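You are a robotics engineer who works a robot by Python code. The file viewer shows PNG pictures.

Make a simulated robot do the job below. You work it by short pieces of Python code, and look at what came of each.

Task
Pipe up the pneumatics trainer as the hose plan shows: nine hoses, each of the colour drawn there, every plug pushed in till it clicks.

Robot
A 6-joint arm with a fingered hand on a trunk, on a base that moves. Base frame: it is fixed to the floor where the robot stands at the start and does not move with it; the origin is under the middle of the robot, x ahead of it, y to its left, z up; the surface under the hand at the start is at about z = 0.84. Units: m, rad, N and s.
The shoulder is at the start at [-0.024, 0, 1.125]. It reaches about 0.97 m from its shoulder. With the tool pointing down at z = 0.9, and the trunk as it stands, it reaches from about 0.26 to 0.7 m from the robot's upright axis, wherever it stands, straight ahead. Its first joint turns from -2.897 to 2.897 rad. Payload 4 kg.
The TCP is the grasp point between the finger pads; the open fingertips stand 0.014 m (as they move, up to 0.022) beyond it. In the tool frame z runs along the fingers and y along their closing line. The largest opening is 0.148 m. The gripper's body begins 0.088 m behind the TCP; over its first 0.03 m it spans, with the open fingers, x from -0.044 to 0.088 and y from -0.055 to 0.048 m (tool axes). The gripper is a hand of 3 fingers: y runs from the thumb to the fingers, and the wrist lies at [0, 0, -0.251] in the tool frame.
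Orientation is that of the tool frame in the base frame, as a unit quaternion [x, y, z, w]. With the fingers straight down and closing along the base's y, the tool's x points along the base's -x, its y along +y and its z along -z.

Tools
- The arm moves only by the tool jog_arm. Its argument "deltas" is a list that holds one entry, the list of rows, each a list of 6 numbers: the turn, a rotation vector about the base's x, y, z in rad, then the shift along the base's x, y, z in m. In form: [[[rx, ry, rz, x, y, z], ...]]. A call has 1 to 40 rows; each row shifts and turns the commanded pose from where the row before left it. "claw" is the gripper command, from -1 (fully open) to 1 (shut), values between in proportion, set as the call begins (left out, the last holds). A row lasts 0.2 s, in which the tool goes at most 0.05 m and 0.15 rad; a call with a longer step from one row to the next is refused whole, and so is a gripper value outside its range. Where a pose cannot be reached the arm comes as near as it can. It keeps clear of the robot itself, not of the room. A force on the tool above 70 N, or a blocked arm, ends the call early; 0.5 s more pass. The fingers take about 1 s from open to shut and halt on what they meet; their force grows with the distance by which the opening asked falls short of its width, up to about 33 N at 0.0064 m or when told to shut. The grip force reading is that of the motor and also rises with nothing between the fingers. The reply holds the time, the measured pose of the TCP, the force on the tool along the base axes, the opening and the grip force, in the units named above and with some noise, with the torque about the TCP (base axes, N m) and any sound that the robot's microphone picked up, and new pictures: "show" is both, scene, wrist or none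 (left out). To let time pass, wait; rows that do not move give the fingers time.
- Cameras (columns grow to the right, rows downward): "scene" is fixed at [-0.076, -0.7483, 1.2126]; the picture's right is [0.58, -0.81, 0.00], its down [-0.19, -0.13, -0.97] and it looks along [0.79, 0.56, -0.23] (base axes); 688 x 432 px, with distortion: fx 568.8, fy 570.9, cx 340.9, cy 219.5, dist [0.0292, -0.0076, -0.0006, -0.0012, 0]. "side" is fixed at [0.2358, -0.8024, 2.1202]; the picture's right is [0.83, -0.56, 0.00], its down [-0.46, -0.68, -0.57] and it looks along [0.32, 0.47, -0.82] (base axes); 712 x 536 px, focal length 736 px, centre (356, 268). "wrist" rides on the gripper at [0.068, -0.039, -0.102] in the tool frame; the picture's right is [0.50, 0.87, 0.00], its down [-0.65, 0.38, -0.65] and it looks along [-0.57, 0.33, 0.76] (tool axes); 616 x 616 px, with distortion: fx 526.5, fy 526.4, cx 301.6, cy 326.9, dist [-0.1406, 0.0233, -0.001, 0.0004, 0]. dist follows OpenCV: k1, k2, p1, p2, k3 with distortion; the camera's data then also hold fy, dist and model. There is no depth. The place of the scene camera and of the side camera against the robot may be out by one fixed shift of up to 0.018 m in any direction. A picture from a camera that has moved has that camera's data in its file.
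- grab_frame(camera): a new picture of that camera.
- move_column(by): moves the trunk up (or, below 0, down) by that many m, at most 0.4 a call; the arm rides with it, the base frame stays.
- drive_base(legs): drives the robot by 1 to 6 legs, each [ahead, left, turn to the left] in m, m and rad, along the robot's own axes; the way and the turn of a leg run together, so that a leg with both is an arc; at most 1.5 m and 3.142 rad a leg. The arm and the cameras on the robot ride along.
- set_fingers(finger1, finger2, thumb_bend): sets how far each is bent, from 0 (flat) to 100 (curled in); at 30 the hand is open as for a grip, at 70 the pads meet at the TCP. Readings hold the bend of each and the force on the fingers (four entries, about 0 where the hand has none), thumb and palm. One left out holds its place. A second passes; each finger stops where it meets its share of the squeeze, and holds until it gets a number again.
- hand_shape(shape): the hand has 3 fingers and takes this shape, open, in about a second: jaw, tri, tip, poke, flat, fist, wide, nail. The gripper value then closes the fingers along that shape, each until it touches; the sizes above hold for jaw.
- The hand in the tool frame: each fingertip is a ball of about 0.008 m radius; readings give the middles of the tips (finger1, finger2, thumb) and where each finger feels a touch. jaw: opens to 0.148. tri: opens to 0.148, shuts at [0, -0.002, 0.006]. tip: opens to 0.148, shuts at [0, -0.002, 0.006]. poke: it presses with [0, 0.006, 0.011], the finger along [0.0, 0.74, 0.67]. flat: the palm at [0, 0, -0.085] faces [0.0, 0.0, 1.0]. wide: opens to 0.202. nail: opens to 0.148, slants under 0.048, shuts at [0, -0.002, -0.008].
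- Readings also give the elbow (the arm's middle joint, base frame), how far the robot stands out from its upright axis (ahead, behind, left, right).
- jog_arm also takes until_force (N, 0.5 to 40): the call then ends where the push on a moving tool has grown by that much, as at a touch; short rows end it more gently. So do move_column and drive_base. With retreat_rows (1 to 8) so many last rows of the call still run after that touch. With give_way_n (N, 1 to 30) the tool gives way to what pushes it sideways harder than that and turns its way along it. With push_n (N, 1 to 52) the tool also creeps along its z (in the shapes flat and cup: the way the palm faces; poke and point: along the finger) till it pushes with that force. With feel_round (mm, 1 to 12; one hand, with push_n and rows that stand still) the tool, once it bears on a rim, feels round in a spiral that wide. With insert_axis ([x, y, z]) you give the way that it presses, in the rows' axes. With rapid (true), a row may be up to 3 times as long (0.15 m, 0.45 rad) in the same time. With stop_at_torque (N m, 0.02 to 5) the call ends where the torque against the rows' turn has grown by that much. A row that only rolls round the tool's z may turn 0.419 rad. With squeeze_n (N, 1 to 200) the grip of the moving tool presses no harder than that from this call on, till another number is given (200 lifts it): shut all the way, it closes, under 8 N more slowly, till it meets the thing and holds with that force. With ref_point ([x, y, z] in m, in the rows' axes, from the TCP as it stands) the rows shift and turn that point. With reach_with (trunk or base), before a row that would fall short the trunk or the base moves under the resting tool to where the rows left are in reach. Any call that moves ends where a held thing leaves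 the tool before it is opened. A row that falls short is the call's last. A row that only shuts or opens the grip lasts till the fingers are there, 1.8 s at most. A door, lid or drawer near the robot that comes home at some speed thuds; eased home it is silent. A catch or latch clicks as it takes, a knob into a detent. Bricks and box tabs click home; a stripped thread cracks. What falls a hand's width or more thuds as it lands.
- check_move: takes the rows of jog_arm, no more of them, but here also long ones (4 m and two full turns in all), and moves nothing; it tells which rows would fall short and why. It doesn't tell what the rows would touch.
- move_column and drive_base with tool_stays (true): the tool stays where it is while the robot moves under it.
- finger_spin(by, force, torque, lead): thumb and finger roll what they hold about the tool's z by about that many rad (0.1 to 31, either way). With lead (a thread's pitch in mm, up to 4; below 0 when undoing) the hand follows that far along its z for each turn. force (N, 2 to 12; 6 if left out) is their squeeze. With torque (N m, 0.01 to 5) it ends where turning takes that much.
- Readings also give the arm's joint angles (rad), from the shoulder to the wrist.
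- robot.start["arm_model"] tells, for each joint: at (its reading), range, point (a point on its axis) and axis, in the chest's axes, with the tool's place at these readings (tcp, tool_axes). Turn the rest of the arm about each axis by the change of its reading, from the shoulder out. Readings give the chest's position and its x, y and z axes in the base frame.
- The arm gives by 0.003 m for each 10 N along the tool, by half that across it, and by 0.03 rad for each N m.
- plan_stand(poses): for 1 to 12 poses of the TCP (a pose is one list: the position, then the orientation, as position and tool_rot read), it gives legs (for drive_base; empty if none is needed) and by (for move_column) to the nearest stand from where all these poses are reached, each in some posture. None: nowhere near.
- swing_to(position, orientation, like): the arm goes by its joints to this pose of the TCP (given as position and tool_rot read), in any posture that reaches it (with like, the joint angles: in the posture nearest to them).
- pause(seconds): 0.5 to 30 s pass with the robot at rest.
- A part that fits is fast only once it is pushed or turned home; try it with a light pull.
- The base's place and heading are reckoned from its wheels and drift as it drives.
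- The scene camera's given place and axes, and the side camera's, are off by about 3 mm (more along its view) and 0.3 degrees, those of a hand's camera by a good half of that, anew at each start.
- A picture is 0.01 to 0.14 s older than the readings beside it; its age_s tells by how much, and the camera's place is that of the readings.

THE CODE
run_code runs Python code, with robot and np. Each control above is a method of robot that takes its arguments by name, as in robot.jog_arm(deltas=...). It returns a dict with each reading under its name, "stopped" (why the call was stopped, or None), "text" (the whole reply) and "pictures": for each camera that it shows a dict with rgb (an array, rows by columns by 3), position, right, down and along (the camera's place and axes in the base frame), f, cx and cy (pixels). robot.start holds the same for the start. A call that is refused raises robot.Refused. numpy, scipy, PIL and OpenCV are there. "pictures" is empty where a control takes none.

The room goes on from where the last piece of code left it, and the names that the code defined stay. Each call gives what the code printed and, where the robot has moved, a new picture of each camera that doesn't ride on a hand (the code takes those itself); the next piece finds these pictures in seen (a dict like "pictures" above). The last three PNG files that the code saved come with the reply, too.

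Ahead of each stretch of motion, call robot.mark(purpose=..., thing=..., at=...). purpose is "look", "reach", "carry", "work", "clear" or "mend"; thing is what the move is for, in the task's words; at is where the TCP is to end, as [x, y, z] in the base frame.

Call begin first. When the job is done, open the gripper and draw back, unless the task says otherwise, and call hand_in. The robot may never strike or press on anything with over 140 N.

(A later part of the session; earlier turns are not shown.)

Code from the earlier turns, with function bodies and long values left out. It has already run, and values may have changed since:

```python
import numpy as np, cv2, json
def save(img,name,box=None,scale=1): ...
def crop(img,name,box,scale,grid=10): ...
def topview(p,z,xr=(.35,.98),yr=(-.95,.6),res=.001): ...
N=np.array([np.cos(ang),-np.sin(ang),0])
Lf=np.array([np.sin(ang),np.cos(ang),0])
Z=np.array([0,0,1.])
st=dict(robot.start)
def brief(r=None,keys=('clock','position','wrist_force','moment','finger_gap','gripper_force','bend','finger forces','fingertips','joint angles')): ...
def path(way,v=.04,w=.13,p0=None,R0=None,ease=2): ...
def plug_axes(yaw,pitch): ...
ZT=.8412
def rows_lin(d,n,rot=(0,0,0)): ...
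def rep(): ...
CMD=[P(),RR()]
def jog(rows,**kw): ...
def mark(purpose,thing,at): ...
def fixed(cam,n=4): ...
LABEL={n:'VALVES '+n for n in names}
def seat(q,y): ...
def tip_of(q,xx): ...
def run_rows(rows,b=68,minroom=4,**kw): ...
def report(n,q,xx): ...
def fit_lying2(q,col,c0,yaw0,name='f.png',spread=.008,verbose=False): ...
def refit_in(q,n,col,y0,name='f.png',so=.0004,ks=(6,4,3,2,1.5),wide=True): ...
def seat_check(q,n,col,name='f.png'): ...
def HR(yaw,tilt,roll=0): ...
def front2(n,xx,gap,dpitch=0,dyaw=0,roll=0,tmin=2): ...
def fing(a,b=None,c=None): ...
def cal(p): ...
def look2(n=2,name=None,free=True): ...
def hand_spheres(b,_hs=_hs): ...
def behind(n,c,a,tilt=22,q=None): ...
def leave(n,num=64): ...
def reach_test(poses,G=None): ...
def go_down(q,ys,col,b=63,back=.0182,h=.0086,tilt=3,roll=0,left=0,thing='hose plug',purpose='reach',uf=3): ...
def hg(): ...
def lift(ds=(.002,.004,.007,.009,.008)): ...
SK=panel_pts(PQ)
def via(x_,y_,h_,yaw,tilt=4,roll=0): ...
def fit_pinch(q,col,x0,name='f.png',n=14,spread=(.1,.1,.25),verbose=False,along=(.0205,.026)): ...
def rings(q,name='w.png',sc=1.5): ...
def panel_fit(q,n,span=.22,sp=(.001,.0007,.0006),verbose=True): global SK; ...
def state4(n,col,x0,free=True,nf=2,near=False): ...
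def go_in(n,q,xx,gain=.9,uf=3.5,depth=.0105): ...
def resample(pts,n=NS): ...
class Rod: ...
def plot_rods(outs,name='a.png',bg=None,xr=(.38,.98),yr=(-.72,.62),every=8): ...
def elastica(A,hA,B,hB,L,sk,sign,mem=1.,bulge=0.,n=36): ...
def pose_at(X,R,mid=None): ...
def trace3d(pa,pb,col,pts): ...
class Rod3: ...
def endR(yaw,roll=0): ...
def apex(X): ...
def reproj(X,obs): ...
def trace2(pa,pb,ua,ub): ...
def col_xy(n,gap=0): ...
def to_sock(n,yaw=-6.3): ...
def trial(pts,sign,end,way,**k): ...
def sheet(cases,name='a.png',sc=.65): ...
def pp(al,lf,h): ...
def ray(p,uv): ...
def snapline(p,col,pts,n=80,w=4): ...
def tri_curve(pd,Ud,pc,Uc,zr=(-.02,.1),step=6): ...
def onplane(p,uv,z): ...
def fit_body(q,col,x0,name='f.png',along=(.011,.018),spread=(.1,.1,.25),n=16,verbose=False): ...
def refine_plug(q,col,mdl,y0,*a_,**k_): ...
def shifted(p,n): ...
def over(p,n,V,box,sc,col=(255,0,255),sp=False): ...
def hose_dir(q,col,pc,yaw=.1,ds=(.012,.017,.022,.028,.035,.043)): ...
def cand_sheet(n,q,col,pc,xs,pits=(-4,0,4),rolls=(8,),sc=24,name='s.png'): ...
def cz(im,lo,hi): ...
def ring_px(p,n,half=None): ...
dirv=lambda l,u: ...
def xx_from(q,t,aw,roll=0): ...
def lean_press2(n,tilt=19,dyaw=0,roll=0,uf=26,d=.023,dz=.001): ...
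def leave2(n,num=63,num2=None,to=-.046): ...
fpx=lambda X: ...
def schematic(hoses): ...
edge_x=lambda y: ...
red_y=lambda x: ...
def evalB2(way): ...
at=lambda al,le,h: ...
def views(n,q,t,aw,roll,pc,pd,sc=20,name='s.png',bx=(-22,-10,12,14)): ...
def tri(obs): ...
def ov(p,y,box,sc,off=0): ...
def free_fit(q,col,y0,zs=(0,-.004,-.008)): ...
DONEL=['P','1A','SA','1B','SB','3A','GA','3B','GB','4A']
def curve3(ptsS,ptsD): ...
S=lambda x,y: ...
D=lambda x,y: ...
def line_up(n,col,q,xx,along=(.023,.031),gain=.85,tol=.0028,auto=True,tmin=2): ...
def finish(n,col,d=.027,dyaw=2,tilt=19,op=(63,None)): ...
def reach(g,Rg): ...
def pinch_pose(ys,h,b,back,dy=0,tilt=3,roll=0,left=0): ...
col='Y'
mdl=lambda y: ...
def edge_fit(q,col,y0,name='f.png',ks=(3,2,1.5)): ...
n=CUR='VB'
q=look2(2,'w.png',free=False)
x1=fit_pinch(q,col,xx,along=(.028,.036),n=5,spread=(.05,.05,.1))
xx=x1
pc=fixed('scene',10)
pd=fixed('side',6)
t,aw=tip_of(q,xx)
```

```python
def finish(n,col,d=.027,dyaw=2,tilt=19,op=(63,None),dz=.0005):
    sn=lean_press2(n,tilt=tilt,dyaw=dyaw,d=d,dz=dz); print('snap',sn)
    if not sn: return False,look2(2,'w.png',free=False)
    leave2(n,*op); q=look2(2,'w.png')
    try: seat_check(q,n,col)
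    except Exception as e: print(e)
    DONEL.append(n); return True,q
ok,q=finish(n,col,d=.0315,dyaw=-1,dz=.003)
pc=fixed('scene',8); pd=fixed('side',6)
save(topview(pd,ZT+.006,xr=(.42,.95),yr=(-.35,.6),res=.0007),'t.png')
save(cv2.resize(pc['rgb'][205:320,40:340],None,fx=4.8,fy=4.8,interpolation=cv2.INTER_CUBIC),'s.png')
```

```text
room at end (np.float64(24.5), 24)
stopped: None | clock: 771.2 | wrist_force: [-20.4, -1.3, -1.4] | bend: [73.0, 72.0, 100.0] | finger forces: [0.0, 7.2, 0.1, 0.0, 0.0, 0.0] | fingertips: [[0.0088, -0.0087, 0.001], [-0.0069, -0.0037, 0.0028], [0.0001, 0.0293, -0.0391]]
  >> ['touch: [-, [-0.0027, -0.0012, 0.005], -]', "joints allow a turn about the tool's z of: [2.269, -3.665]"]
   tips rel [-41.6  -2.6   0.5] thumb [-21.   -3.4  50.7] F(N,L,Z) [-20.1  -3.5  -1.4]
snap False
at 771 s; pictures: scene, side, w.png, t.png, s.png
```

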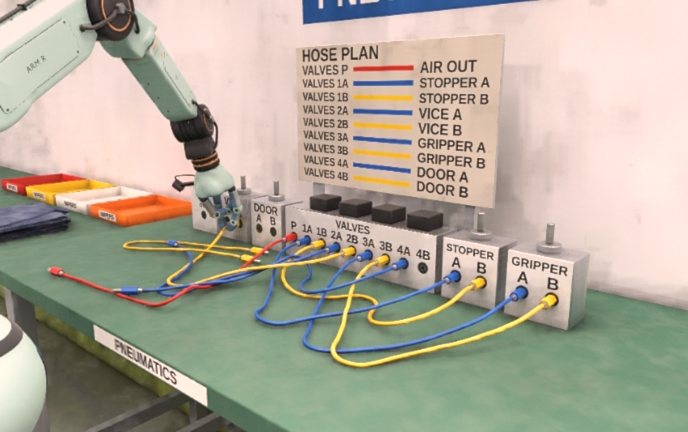

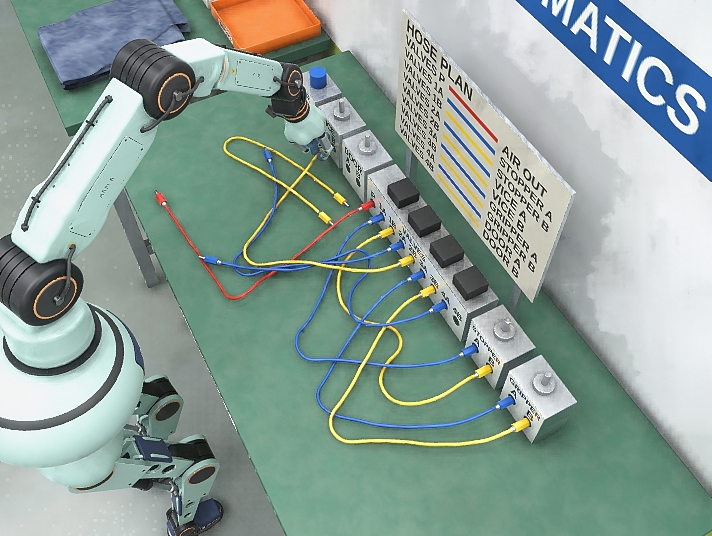

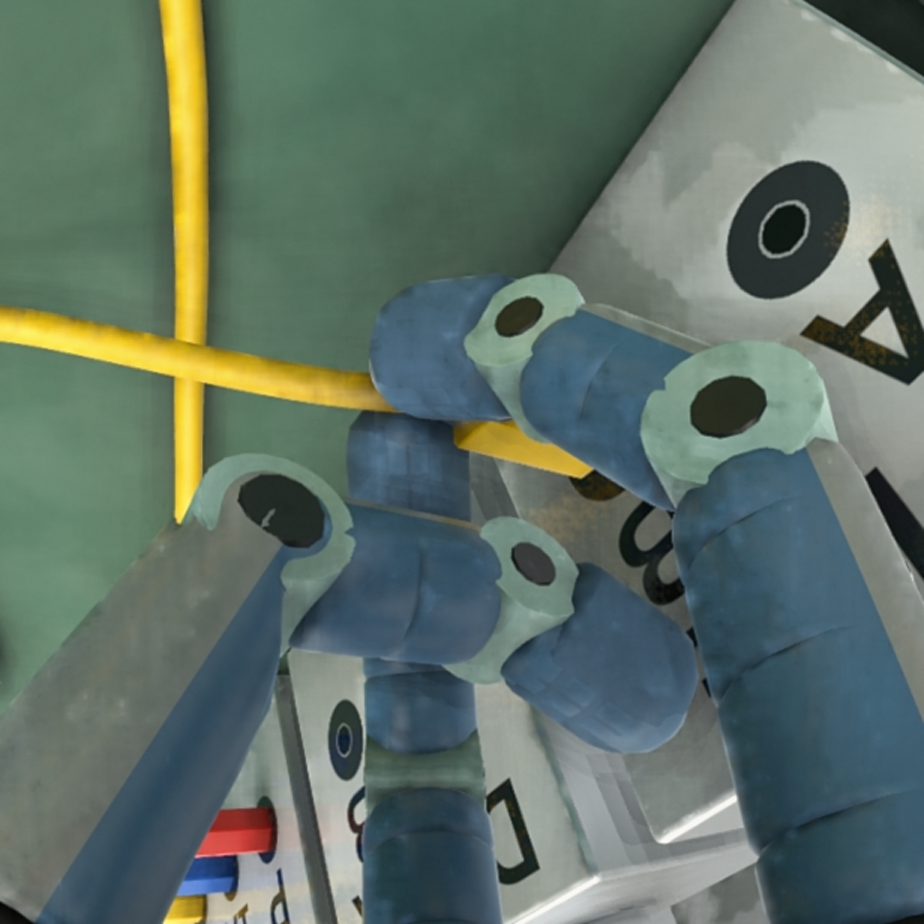

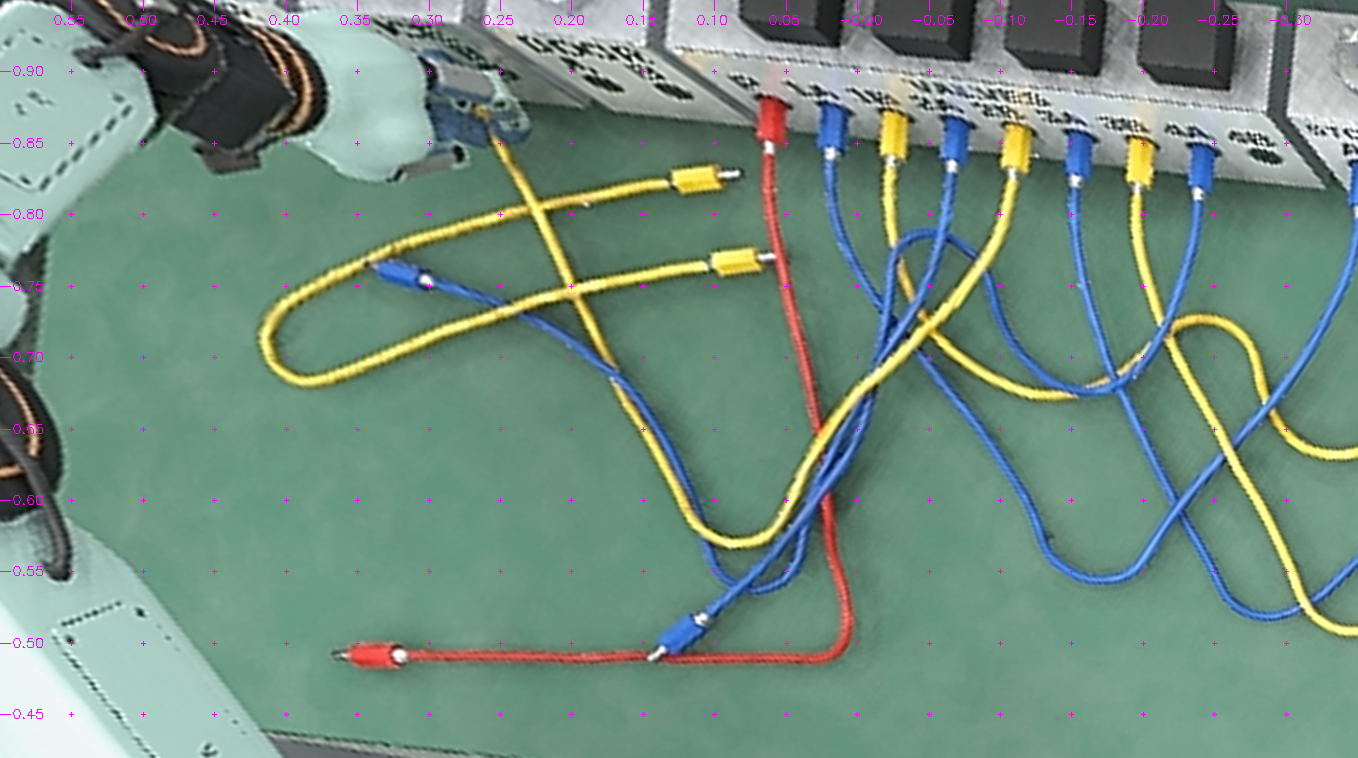

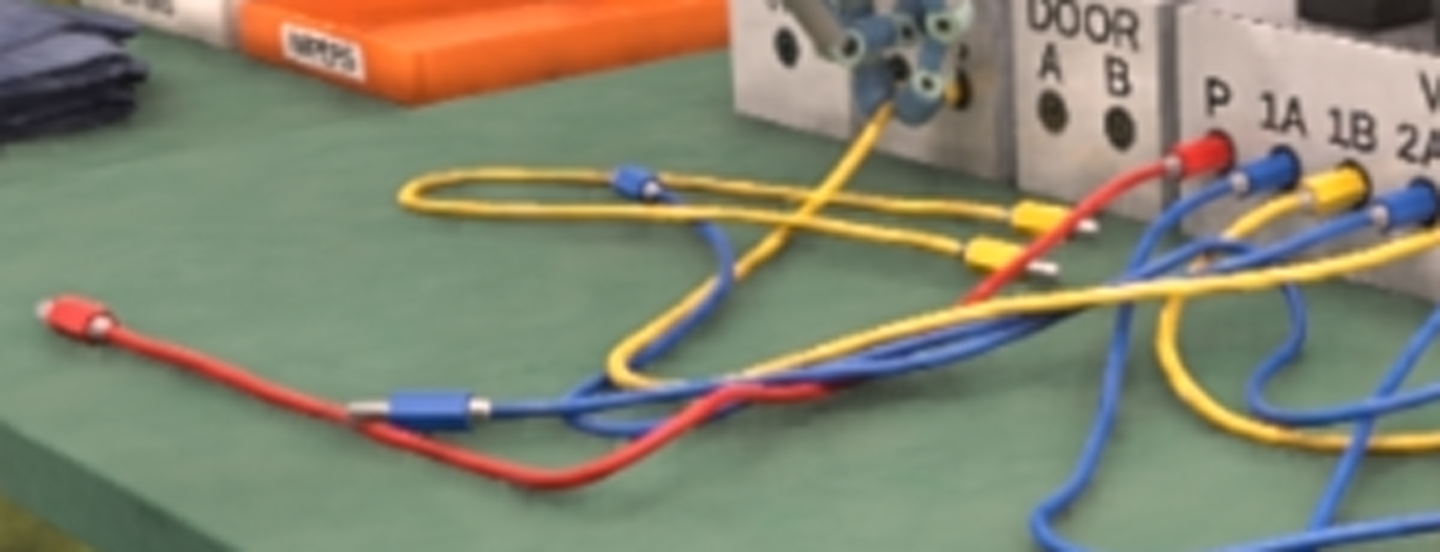

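```python
panel_fit(q,n)
try:
    y,c_,a_=refit_in(q,n,col,[.012,0,0,.1,0,0],wide=True)
except Exception as e: print(e)
rep(); print(st['text'])
```

```text
ring arcs {'VA': 62, 'VB': 6, 'DB': 31, 'P': 26} shift [-3.2  0.1  0.9]
VB depth 11.2 left,up,roll [-2.7  0.4 10.3] off [ 0.1 -0.1] fit 0.05 46
   tips rel [-41.2  -2.5  -0.5] thumb [-20.6  -3.2  49.7] F(N,L,Z) [-20.1  -3.5  -1.4]
clock: 771.2
position: [0.8423, 0.222, 0.8891]
tool_rot: [0.741, 0.652, 0.103, 0.124]
wrist_force: [-20.4, -1.3, -1.4]
moment: [-0.01, 0.06, 0.04]
finger_gap: 0.041
gripper_force: 3.9
shape: fingers
bend: [73.0, 72.0, 100.0]
finger forces: [0.0, 7.2, 0.1, 0.0, 0.0, 0.0]
fingertips: [[0.0088, -0.0087, 0.001], [-0.0069, -0.0037, 0.0028], [0.0001, 0.0293, -0.0391]]
touch: [-, [-0.0027, -0.0012, 0.005], -]
joint angles: [-0.307, 0.784, 0.0, 1.381, -0.333, 0.583, 0.688]
elbow: [0.4984, 0.1384, 1.3211]
joints allow a turn about the tool's z of: [2.269, -3.665]
trunk travel left (down, up): [-0.275, 0.042]
robot x, y, heading: [0.2125, 0.0503, -0.0]
stands out: [0.655, 0.279, 0.357, 0.26]
chest position: [0.1589, 0.0503, 1.1302]
chest axes: [[0.9914, 0.0063, -0.1305], [-0.0064, 1.0, 0.0002], [0.1305, 0.0007, 0.9915]]
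at 771 s; pictures: f.png
```

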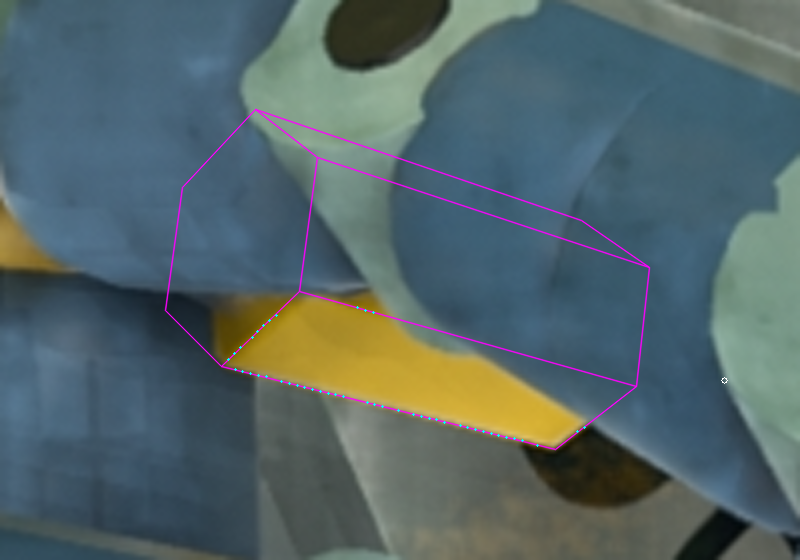

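```python
mark('work','plug into '+LABEL[n],CMD[0]+N*.006)
r=jog(rows_lin(N*.001-Lf*.0016-Z*.0003,1)+rows_lin(N*.005,3)+[[0]*6],until_force=12); brief(keys=('clock','wrist_force','bend','finger forces','fingertips')); rep()
sn='snap' in r['text']; print(sn)
if sn:
    leave2(n); q=look2(2,'w.png'); seat_check(q,n,col); DONEL.append(n)
else: q=look2(2,'w.png',free=False)
```

```text
stopped: None | clock: 772.7 | wrist_force: [-14.8, -2.0, -0.8] | bend: [74.0, 67.0, 100.0] | finger forces: [0.3, 9.5, 0.0, 0.0, 0.0, 0.0] | fingertips: [[0.007, -0.0106, 0.0005], [-0.0094, 0.0101, 0.0065], [0.0004, 0.0285, -0.0379]]
  >> ['touch: [[0.0106, -0.0017, 0.001], [-0.0041, 0.01, 0.0065], -]', "joints allow a turn about the tool's z of: [2.269, -3.665]", 'heard: snap']
   tips rel [-25.4  -4.6  -0.4] thumb [-11.5  -3.   48.1] F(N,L,Z) [-14.5  -3.6  -0.8]
True
   tips rel [-41.7  -3.1   2.7] thumb [-38.6  -2.4  50.7] F(N,L,Z) [0.5 0.5 0.4]
[[0.0182, 0.0094, 0.0064], [-0.0185, 0.0115, 0.0064], [0.0004, 0.0292, -0.0379]]
VB ring pts 23 shift [-0.6  0.2] DEPTH 15.22 [-0.7  1.2 13.3] [ 0.41 -0.34] fit 0.07 77
at 776 s; pictures: scene, side, w.png, f.png
```

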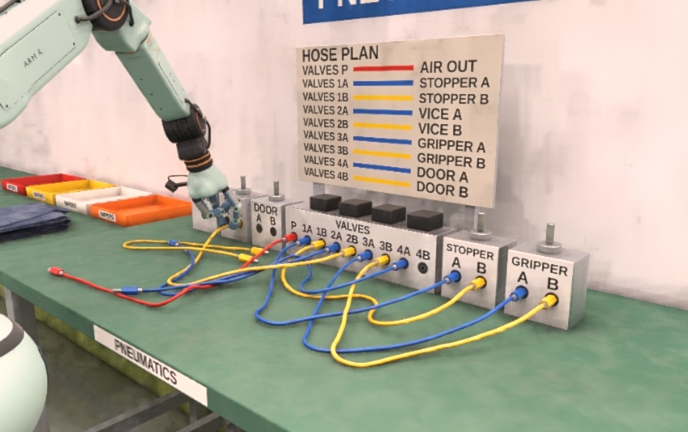

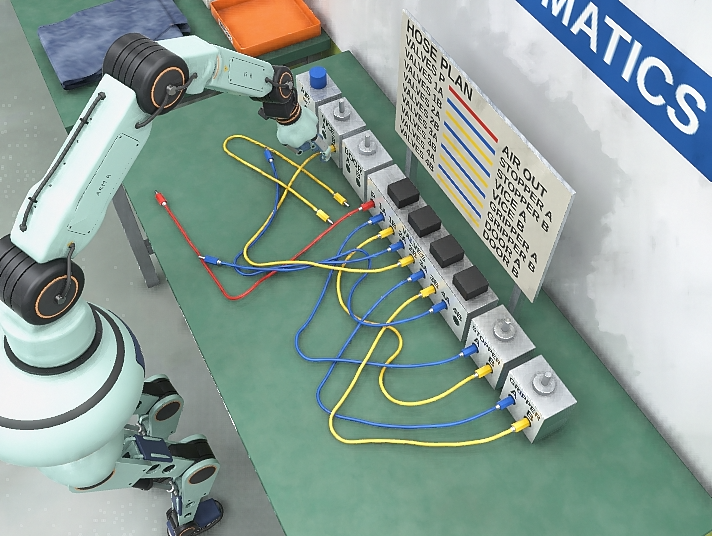

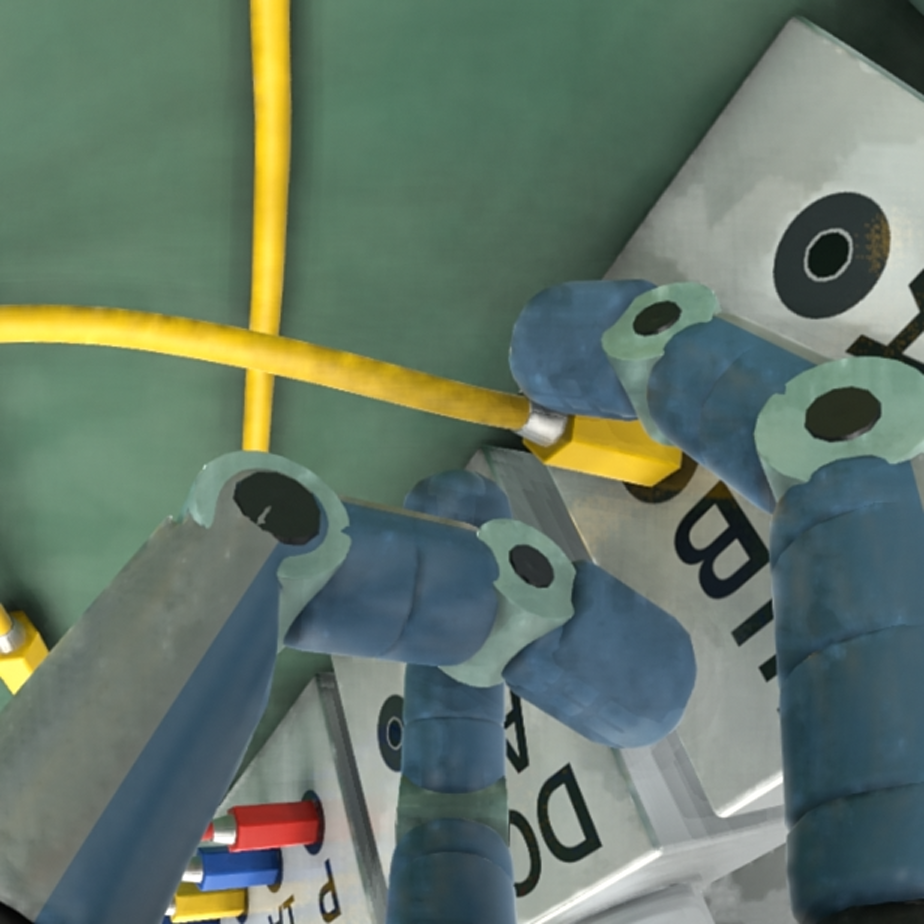

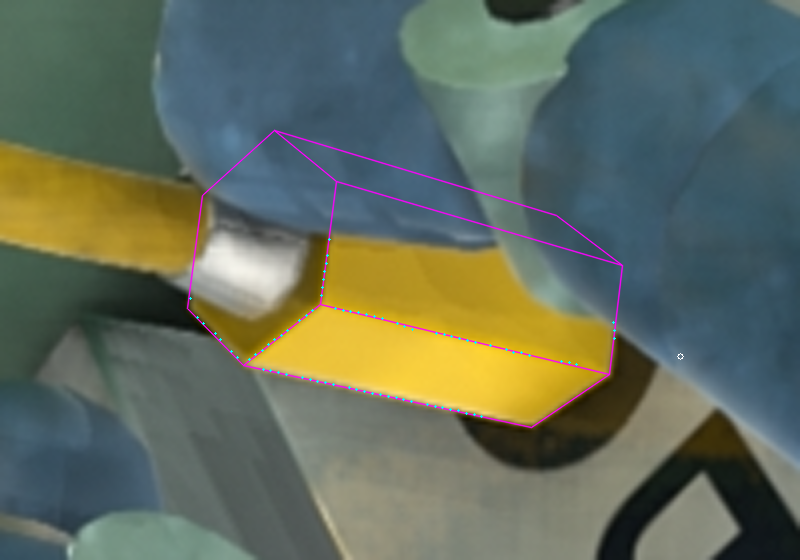

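```python
col='B'; pd=fixed('side',6); pc=fixed('scene',6)
v=np.array([269,153]); im=crop(pd['rgb'],None,(245,130,305,190),14,0); save(im,'s.png')
ys=np.r_[.762,.320,ZT+.0075,np.radians(72),0,0]
g,Rg=pinch_pose(ys,.036,63,.012,0,3,left=.003); mark('reach','blue hose plug',g)
way=[(CMD[0]-N*.012+Z*.026,CMD[1]),(np.array([.785,.27,.925]),HR(35,10)),(g+Z*.016,HR(66,4)),(g,Rg)]
r=run_rows(path(way,.03,.13,p0=CMD[0],R0=CMD[1]),b=63)
q=look2(3,'w.png'); y=fit_lying2(q,col,ys[:3],ys[3])
```

```text
14 rows, least room 32.8 every row is in reach
stopped: None | clock: 779.6 | wrist_force: [-0.4, 0.7, 0.6] | bend: [63.0, 63.0, 100.0] | finger forces: [0.0, 0.0, 0.1, 0.1, 0.0, 0.1] | fingertips: [[0.0182, 0.0094, 0.0064], [-0.018, 0.0119, 0.0057], [0.0004, 0.0292, -0.0379]] | joint angles: [-0.403, 0.782, 0.0, 1.367, -0.028, 0.841, -0.834]
  >> ["joints allow a turn about the tool's z of: [3.84, -2.094]"]
plug [0.7558 0.3156 0.8487] height 7.5 yaw,pitch,roll [75.9 -0.1 -2.4] fit 0.06 57 cost 384
at 780 s; pictures: scene, side, s.png, w.png, f.png
```

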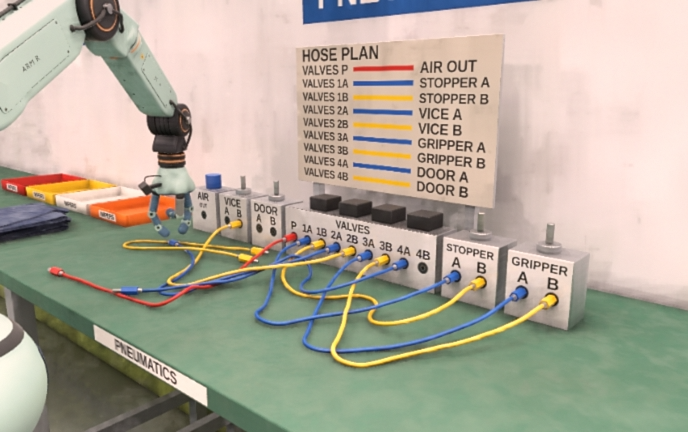

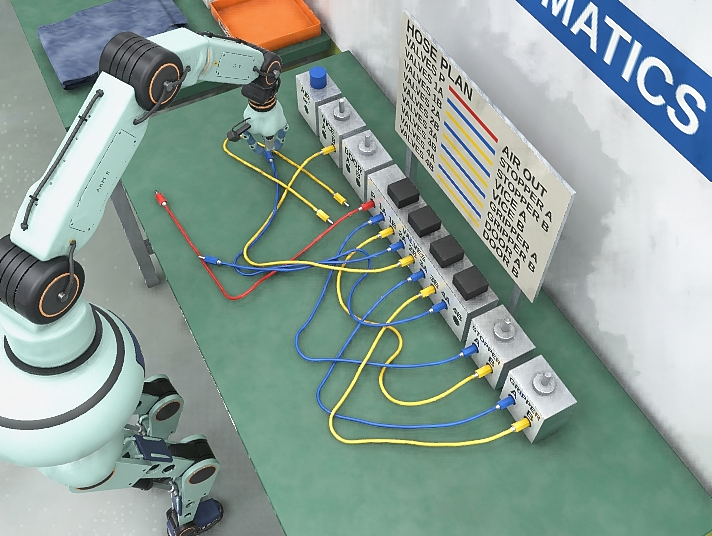

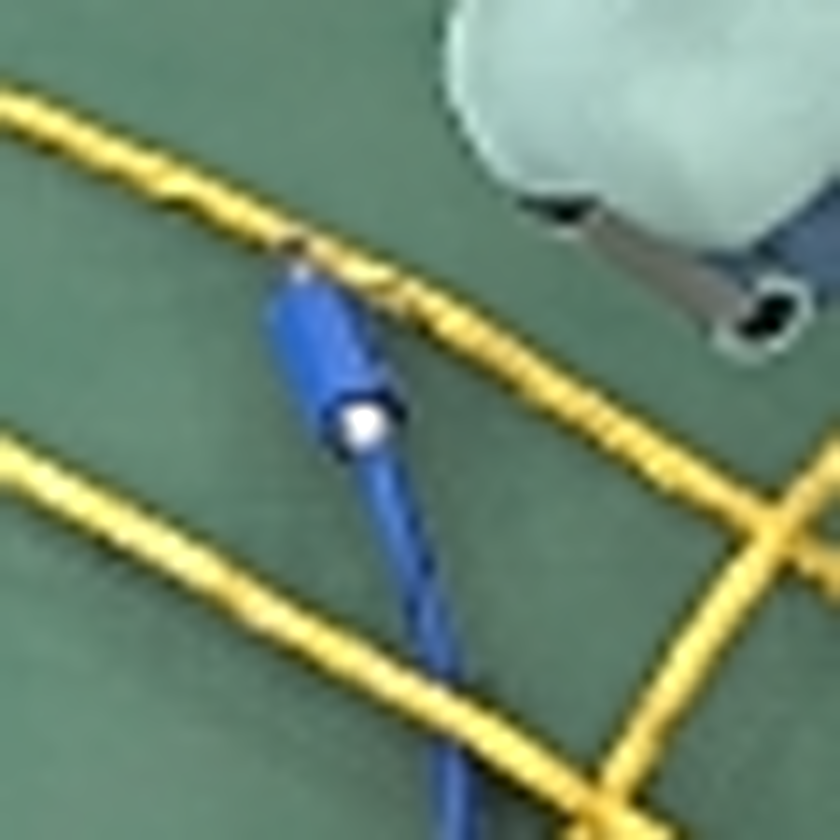

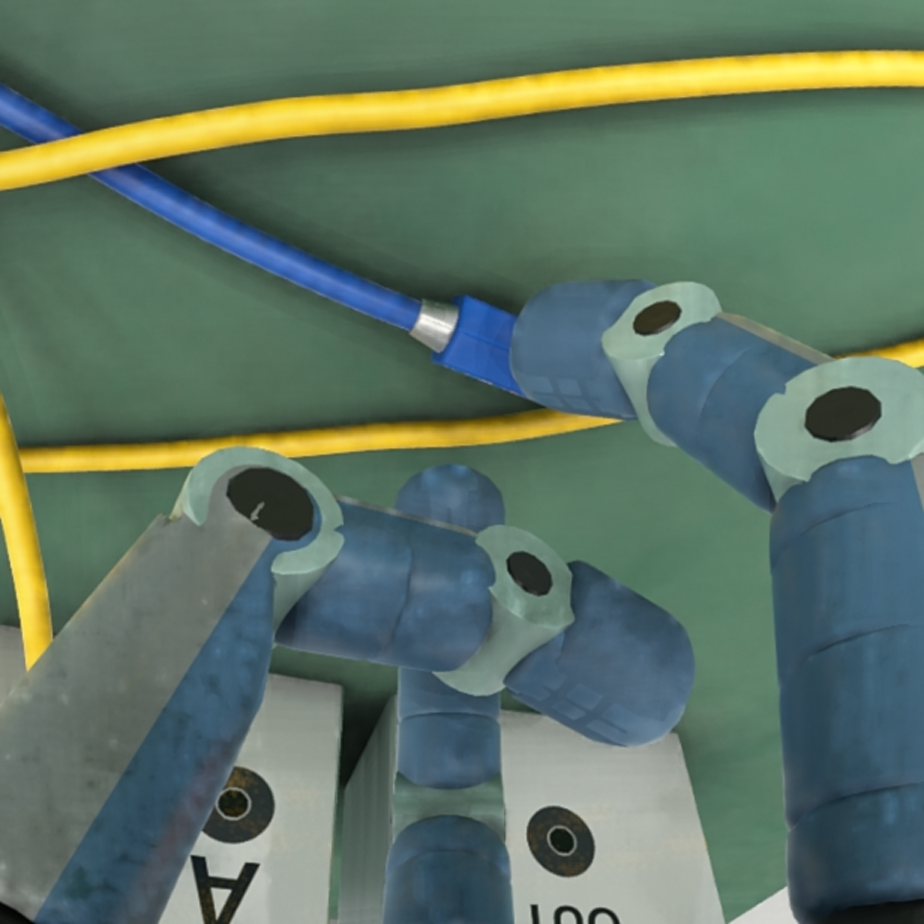

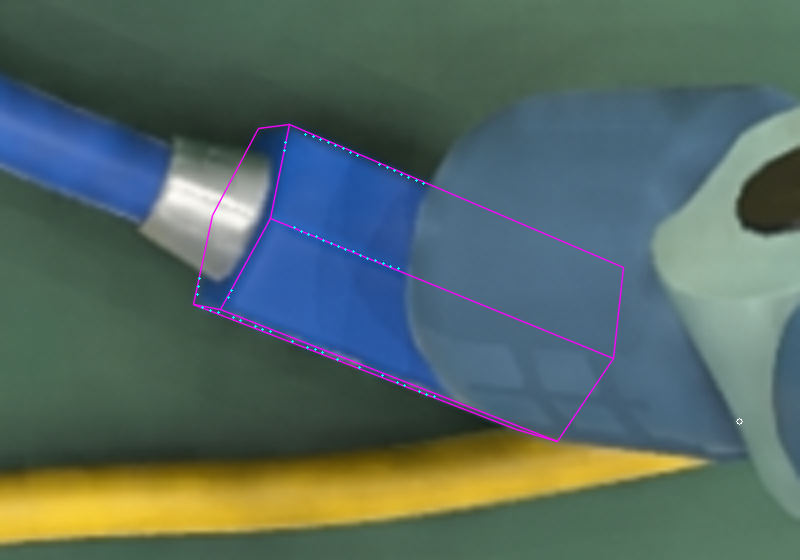

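```python
ys=seat(q,y); a_,b_,_=plug_axes(ys[3],0)
for uv,h in (((200,455),.003),((330,440),.003),((450,434),.003),((560,421),.003),((415,314),.007),((300,268),.006),((150,190),.004),((100,155),.012)):
    X=onplane(q,np.array(uv)/1.5,ZT+h); print(uv,((X-ys[:3])@np.array([a_,b_]).T*1e3).round(1))
```

```text
seated [0.756  0.3157 0.8483] axis height 7.1
(200, 455) [-49.5 -54.6]
(330, 440) [-24.  -38.5]
(450, 434) [ -0.4 -26.1]
(560, 421) [ 20.1 -12.7]
(415, 314) [-20.8   0.2]
(300, 268) [-43.9  -0.2]
(150, 190) [-73.4   2.4]
(100, 155) [-81.3   9. ]
at 780 s; pictures: none, as the robot has not moved
```

```python
q,y2,r_=go_down(q,ys,col,b=63,back=.0200,h=.0086,tilt=3,thing='blue hose plug')
def pinch_lift(y2,n,col,along=(.021,.030),close=72,ds=(.001,.002,.004,.007,.009,.008),s=.025):
    fing(close); print(st['fingertips'],hg(),st['finger forces'],st['wrist_force'])
    mark('carry','plug to '+LABEL[n],SK[n]-N*.06); lift(ds)
    q=look2(2,'w.png'); aw=plug_axes(y2[3],-.03)[0]; x0=xx_from(q,q['T']+q['Rt']@np.array(st['fingertips'])[:2].mean(0)+aw*(.03+s),aw,0)
    return q,fit_pinch(q,col,x0,along=along)
if abs(r_[:,1].mean())<.003 and r_[:,2].mean()<.0102 and -.024<r_[:,0].mean()<-.017:
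    q,xx=pinch_lift(y2,'VA',col)
```

```text
stopped: None | clock: 781.7 | wrist_force: [1.2, 0.2, -0.3] | finger forces: [0.6, 0.0, 0.1, 0.0, 0.0, 0.1] | bend: [63.0, 63.0, 100.0]
  >> ['touch: [[0.0186, 0.0051, 0.015], -, -]', "joints allow a turn about the tool's z of: [3.84, -2.094]"]
   refit [754.1 315.2 848.3] free z off -1.4 [76.4  0.3  2.6] fit 0.07 116
   tips (along,left,height) [[-18.6, 17.1, 7.1], [-16.2, -19.2, 8.0]]
[[0.0096, 0.0032, 0.0054], [-0.0098, 0.0019, 0.0059], [0.0002, 0.0293, -0.0394]] 9.7 [0.1, 0.0, 0.0, 0.0, 0.1, 0.0] [0.1, 0.5, 0.0]
stopped: None | clock: 784.8 | position: [0.7473, 0.2877, 0.8875] | wrist_force: [0.3, -0.1, 0.2] | bend: [69.0, 70.0, 100.0] | finger forces: [0.0, 0.1, 0.1, 0.1, 0.0, 0.1] | fingertips: [[0.0098, 0.0035, 0.0056], [-0.0098, 0.0019, 0.0059], [-0.0001, 0.0275, -0.0392]]
  >> ["joints allow a turn about the tool's z of: [3.84, -2.094]"]
half gap 9.8
   pinch fit: along,left,up [22.4  0.2 -0.4] yaw,pitch,roll [ 3.   8.8 -8.4] fit 0.07 38 cost 701 sd [0.5 0.6 0.9 0.5 0.6 0.4]
at 785 s; pictures: scene, side, w.png, f.png
```

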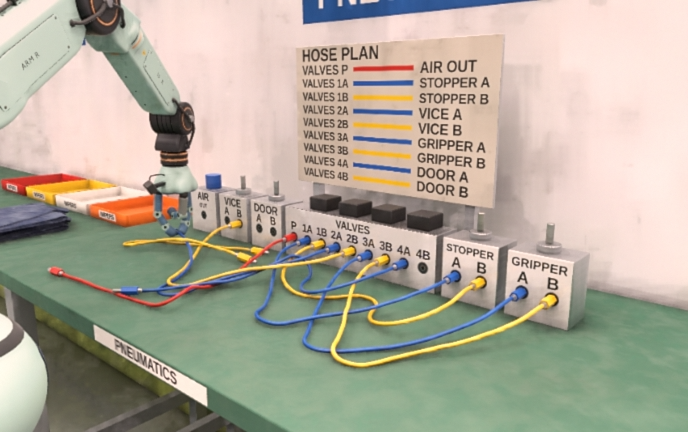

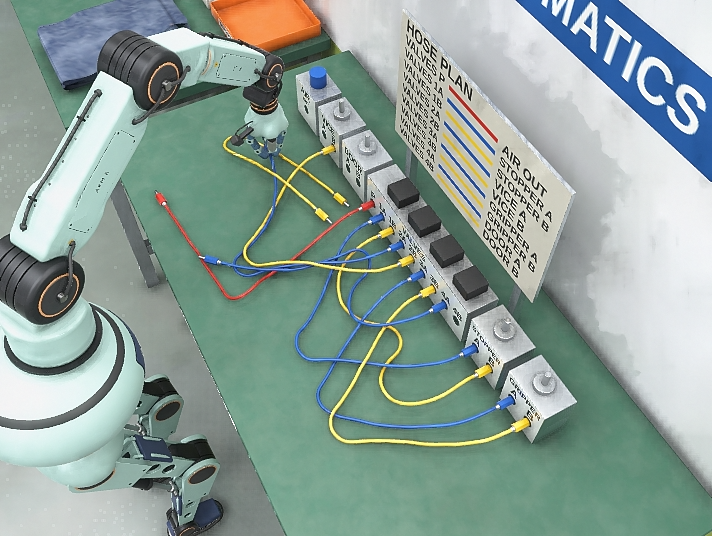

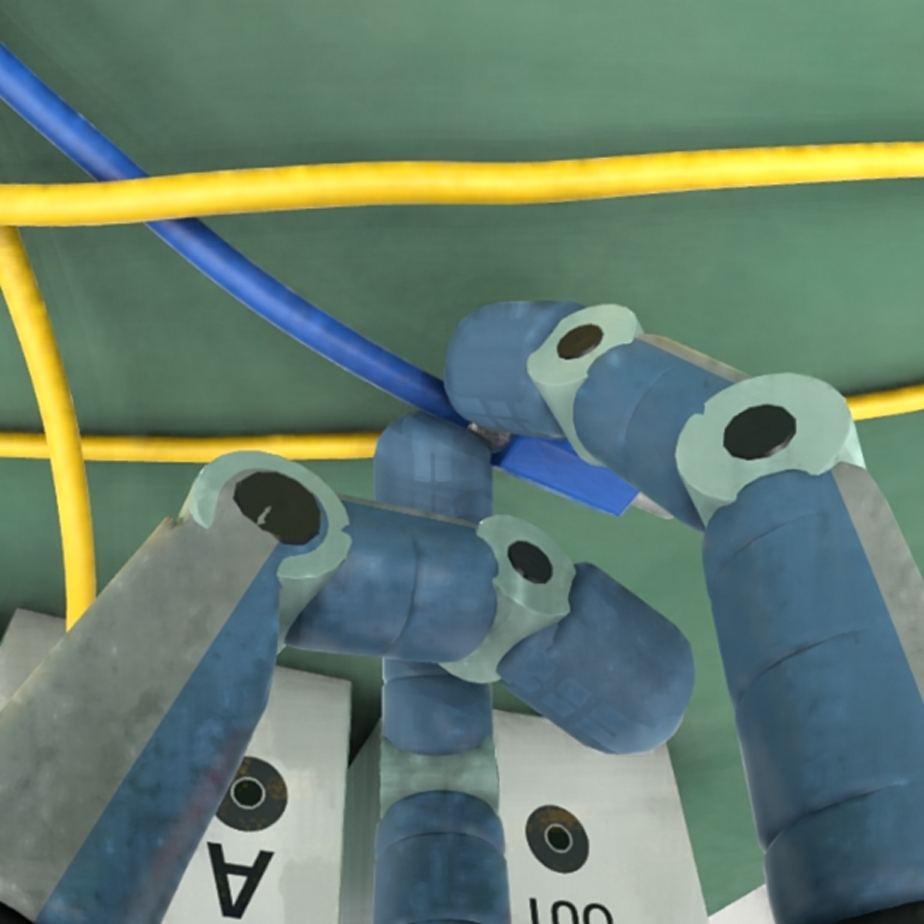

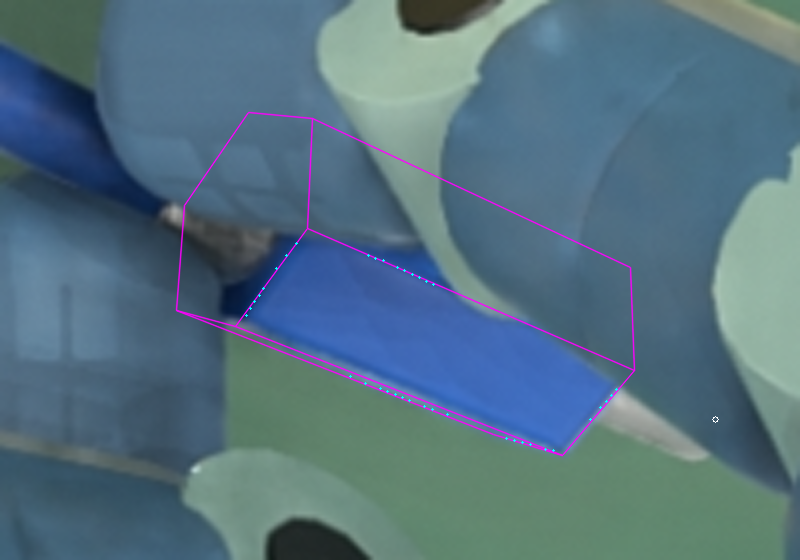

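```python
n=CUR='VA'; pe,Re=front2(n,xx,.014,tmin=3); mark('carry','blue plug to '+LABEL[n],pe)
way=[via(.762,.312,.052,50,4),via(.785,.305,.052,10,5),via(.803,.288,.048,-10,6),(pe,Re)]
r=run_rows(path(way,.018,.09,p0=CMD[0],R0=CMD[1]),b=69)
q=look2(2,'w.png'); panel_fit(q,n); x1=fit_pinch(q,col,xx,along=(.020,.026))
if x1 is not None: report(n,q,x1)
```

```text
20 rows, least room 42.3 every row is in reach
stopped: None | clock: 789.3 | wrist_force: [0.1, -0.1, 0.3] | bend: [71.0, 68.0, 100.0] | finger forces: [0.4, 0.0, 0.1, 0.0, 0.2, 0.0] | fingertips: [[0.0059, 0.0027, 0.0052], [-0.0122, 0.0022, 0.0066], [-0.0002, 0.0291, -0.0376]] | joint angles: [-0.377, 0.833, 0.0, 1.239, -0.157, 0.82, 0.586]
  >> ['touch: [[0.0047, 0.0087, 0.0029], -, -]', "joints allow a turn about the tool's z of: [2.269, -3.491]"]
   ring arcs {'VA': 7, 'DB': 20} shift [-2.1 -0.6  0.3]
   pinch fit: along,left,up [24.   0.4 -1.8] yaw,pitch,roll [ -4.4  -4.1 -13.6] fit 0.06 62 cost 1437 sd [0.3 0.3 0.4 0.6 0.8 0.4]
tip rel VA [-15.6   6.1  10.2] meets face at [ 7.3 13.7] dir left,up deg [ 4.5 12.6] room 43.0
   grip along,below 24.0 1.8
at 789 s; pictures: scene, side, w.png, f.png
```

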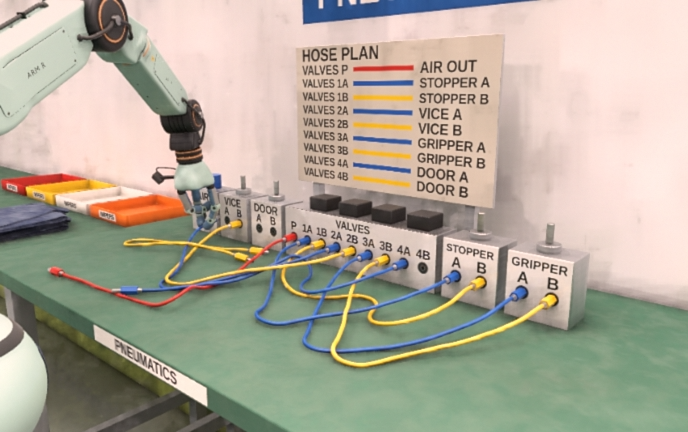

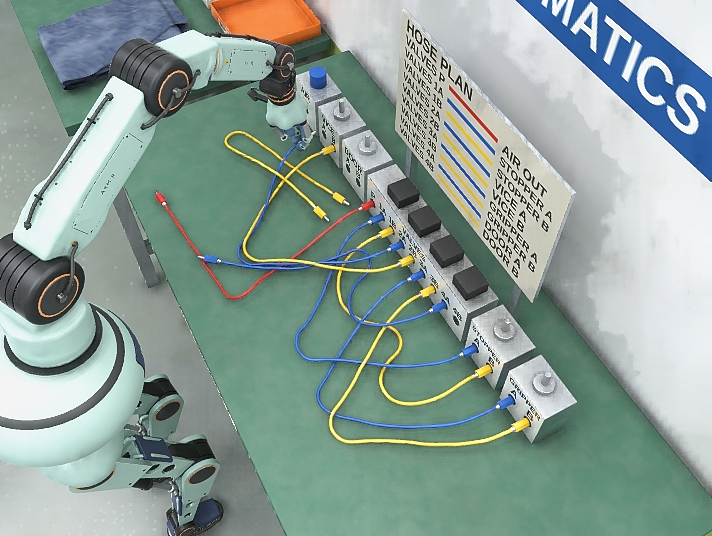

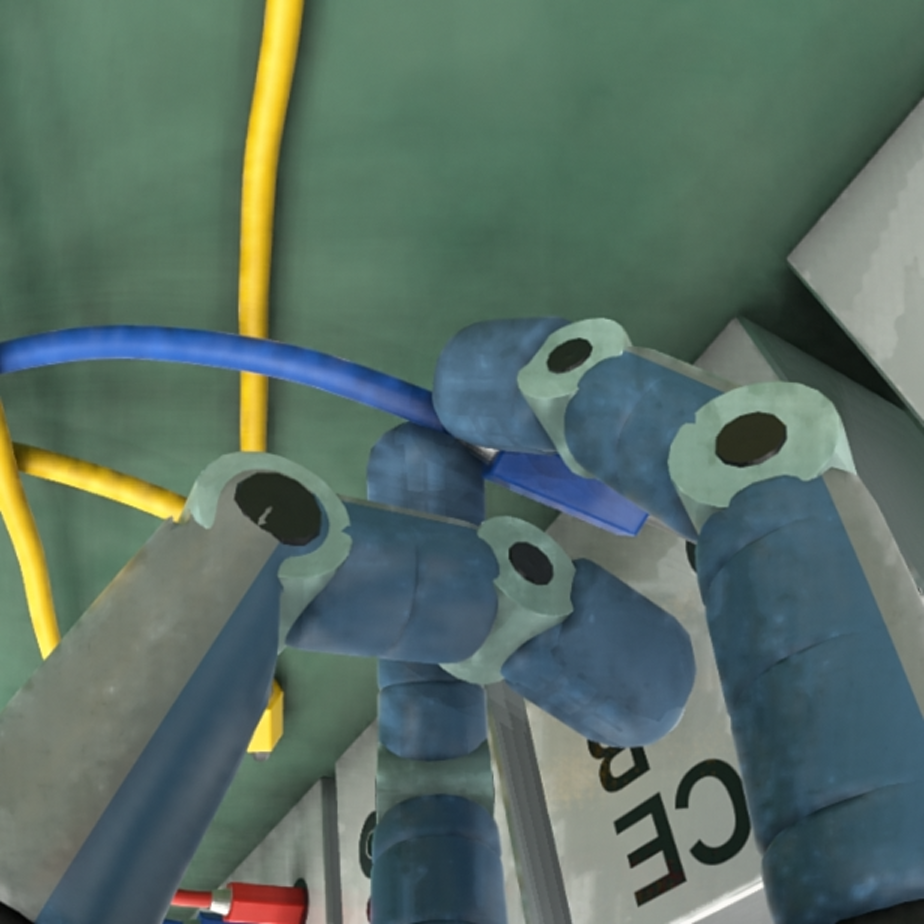

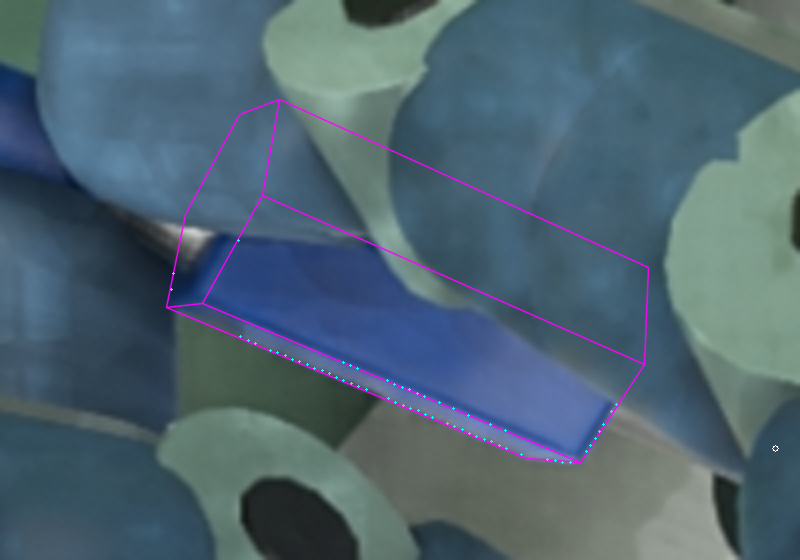

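```python
q,xx,dep=line_up(n,col,q,x1,along=(.021,.026),tmin=0,auto=False)
pc=fixed('scene',8); pd=fixed('side'); t,aw=tip_of(q,xx); V=views(n,q,t,aw,xx[5],pc,pd)
```

```text
room (np.float64(24.5), 24)
   ring arcs {'VA': 15} shift [-3.3  0.3  0.1]
   pinch fit: along,left,up [23.1  0.3 -1.5] yaw,pitch,roll [-10.   -4.1  -6.3] fit 0.07 41 cost 975 sd [0.7 0.3 0.5 0.4 0.5 5.3]
tip rel VA [-3.8  5.8  0.1] meets face at [6.2 0.4] dir left,up deg [6.2 3.5] room 25.4
   grip along,below 23.1 1.5
   px per mm: Z [-0.4 -7.9] L [-5.  -1.2] N [ 6.6 -1.4] tip ball at (np.int64(393), np.int64(214))
   px per mm: Z [-0.3 -6.2] L [-3.8 -5.4] N [ 7.7 -2.9] tip ball at (np.int64(384), np.int64(208))
at 791 s; pictures: scene, side, w.png, s.png, f.png
```

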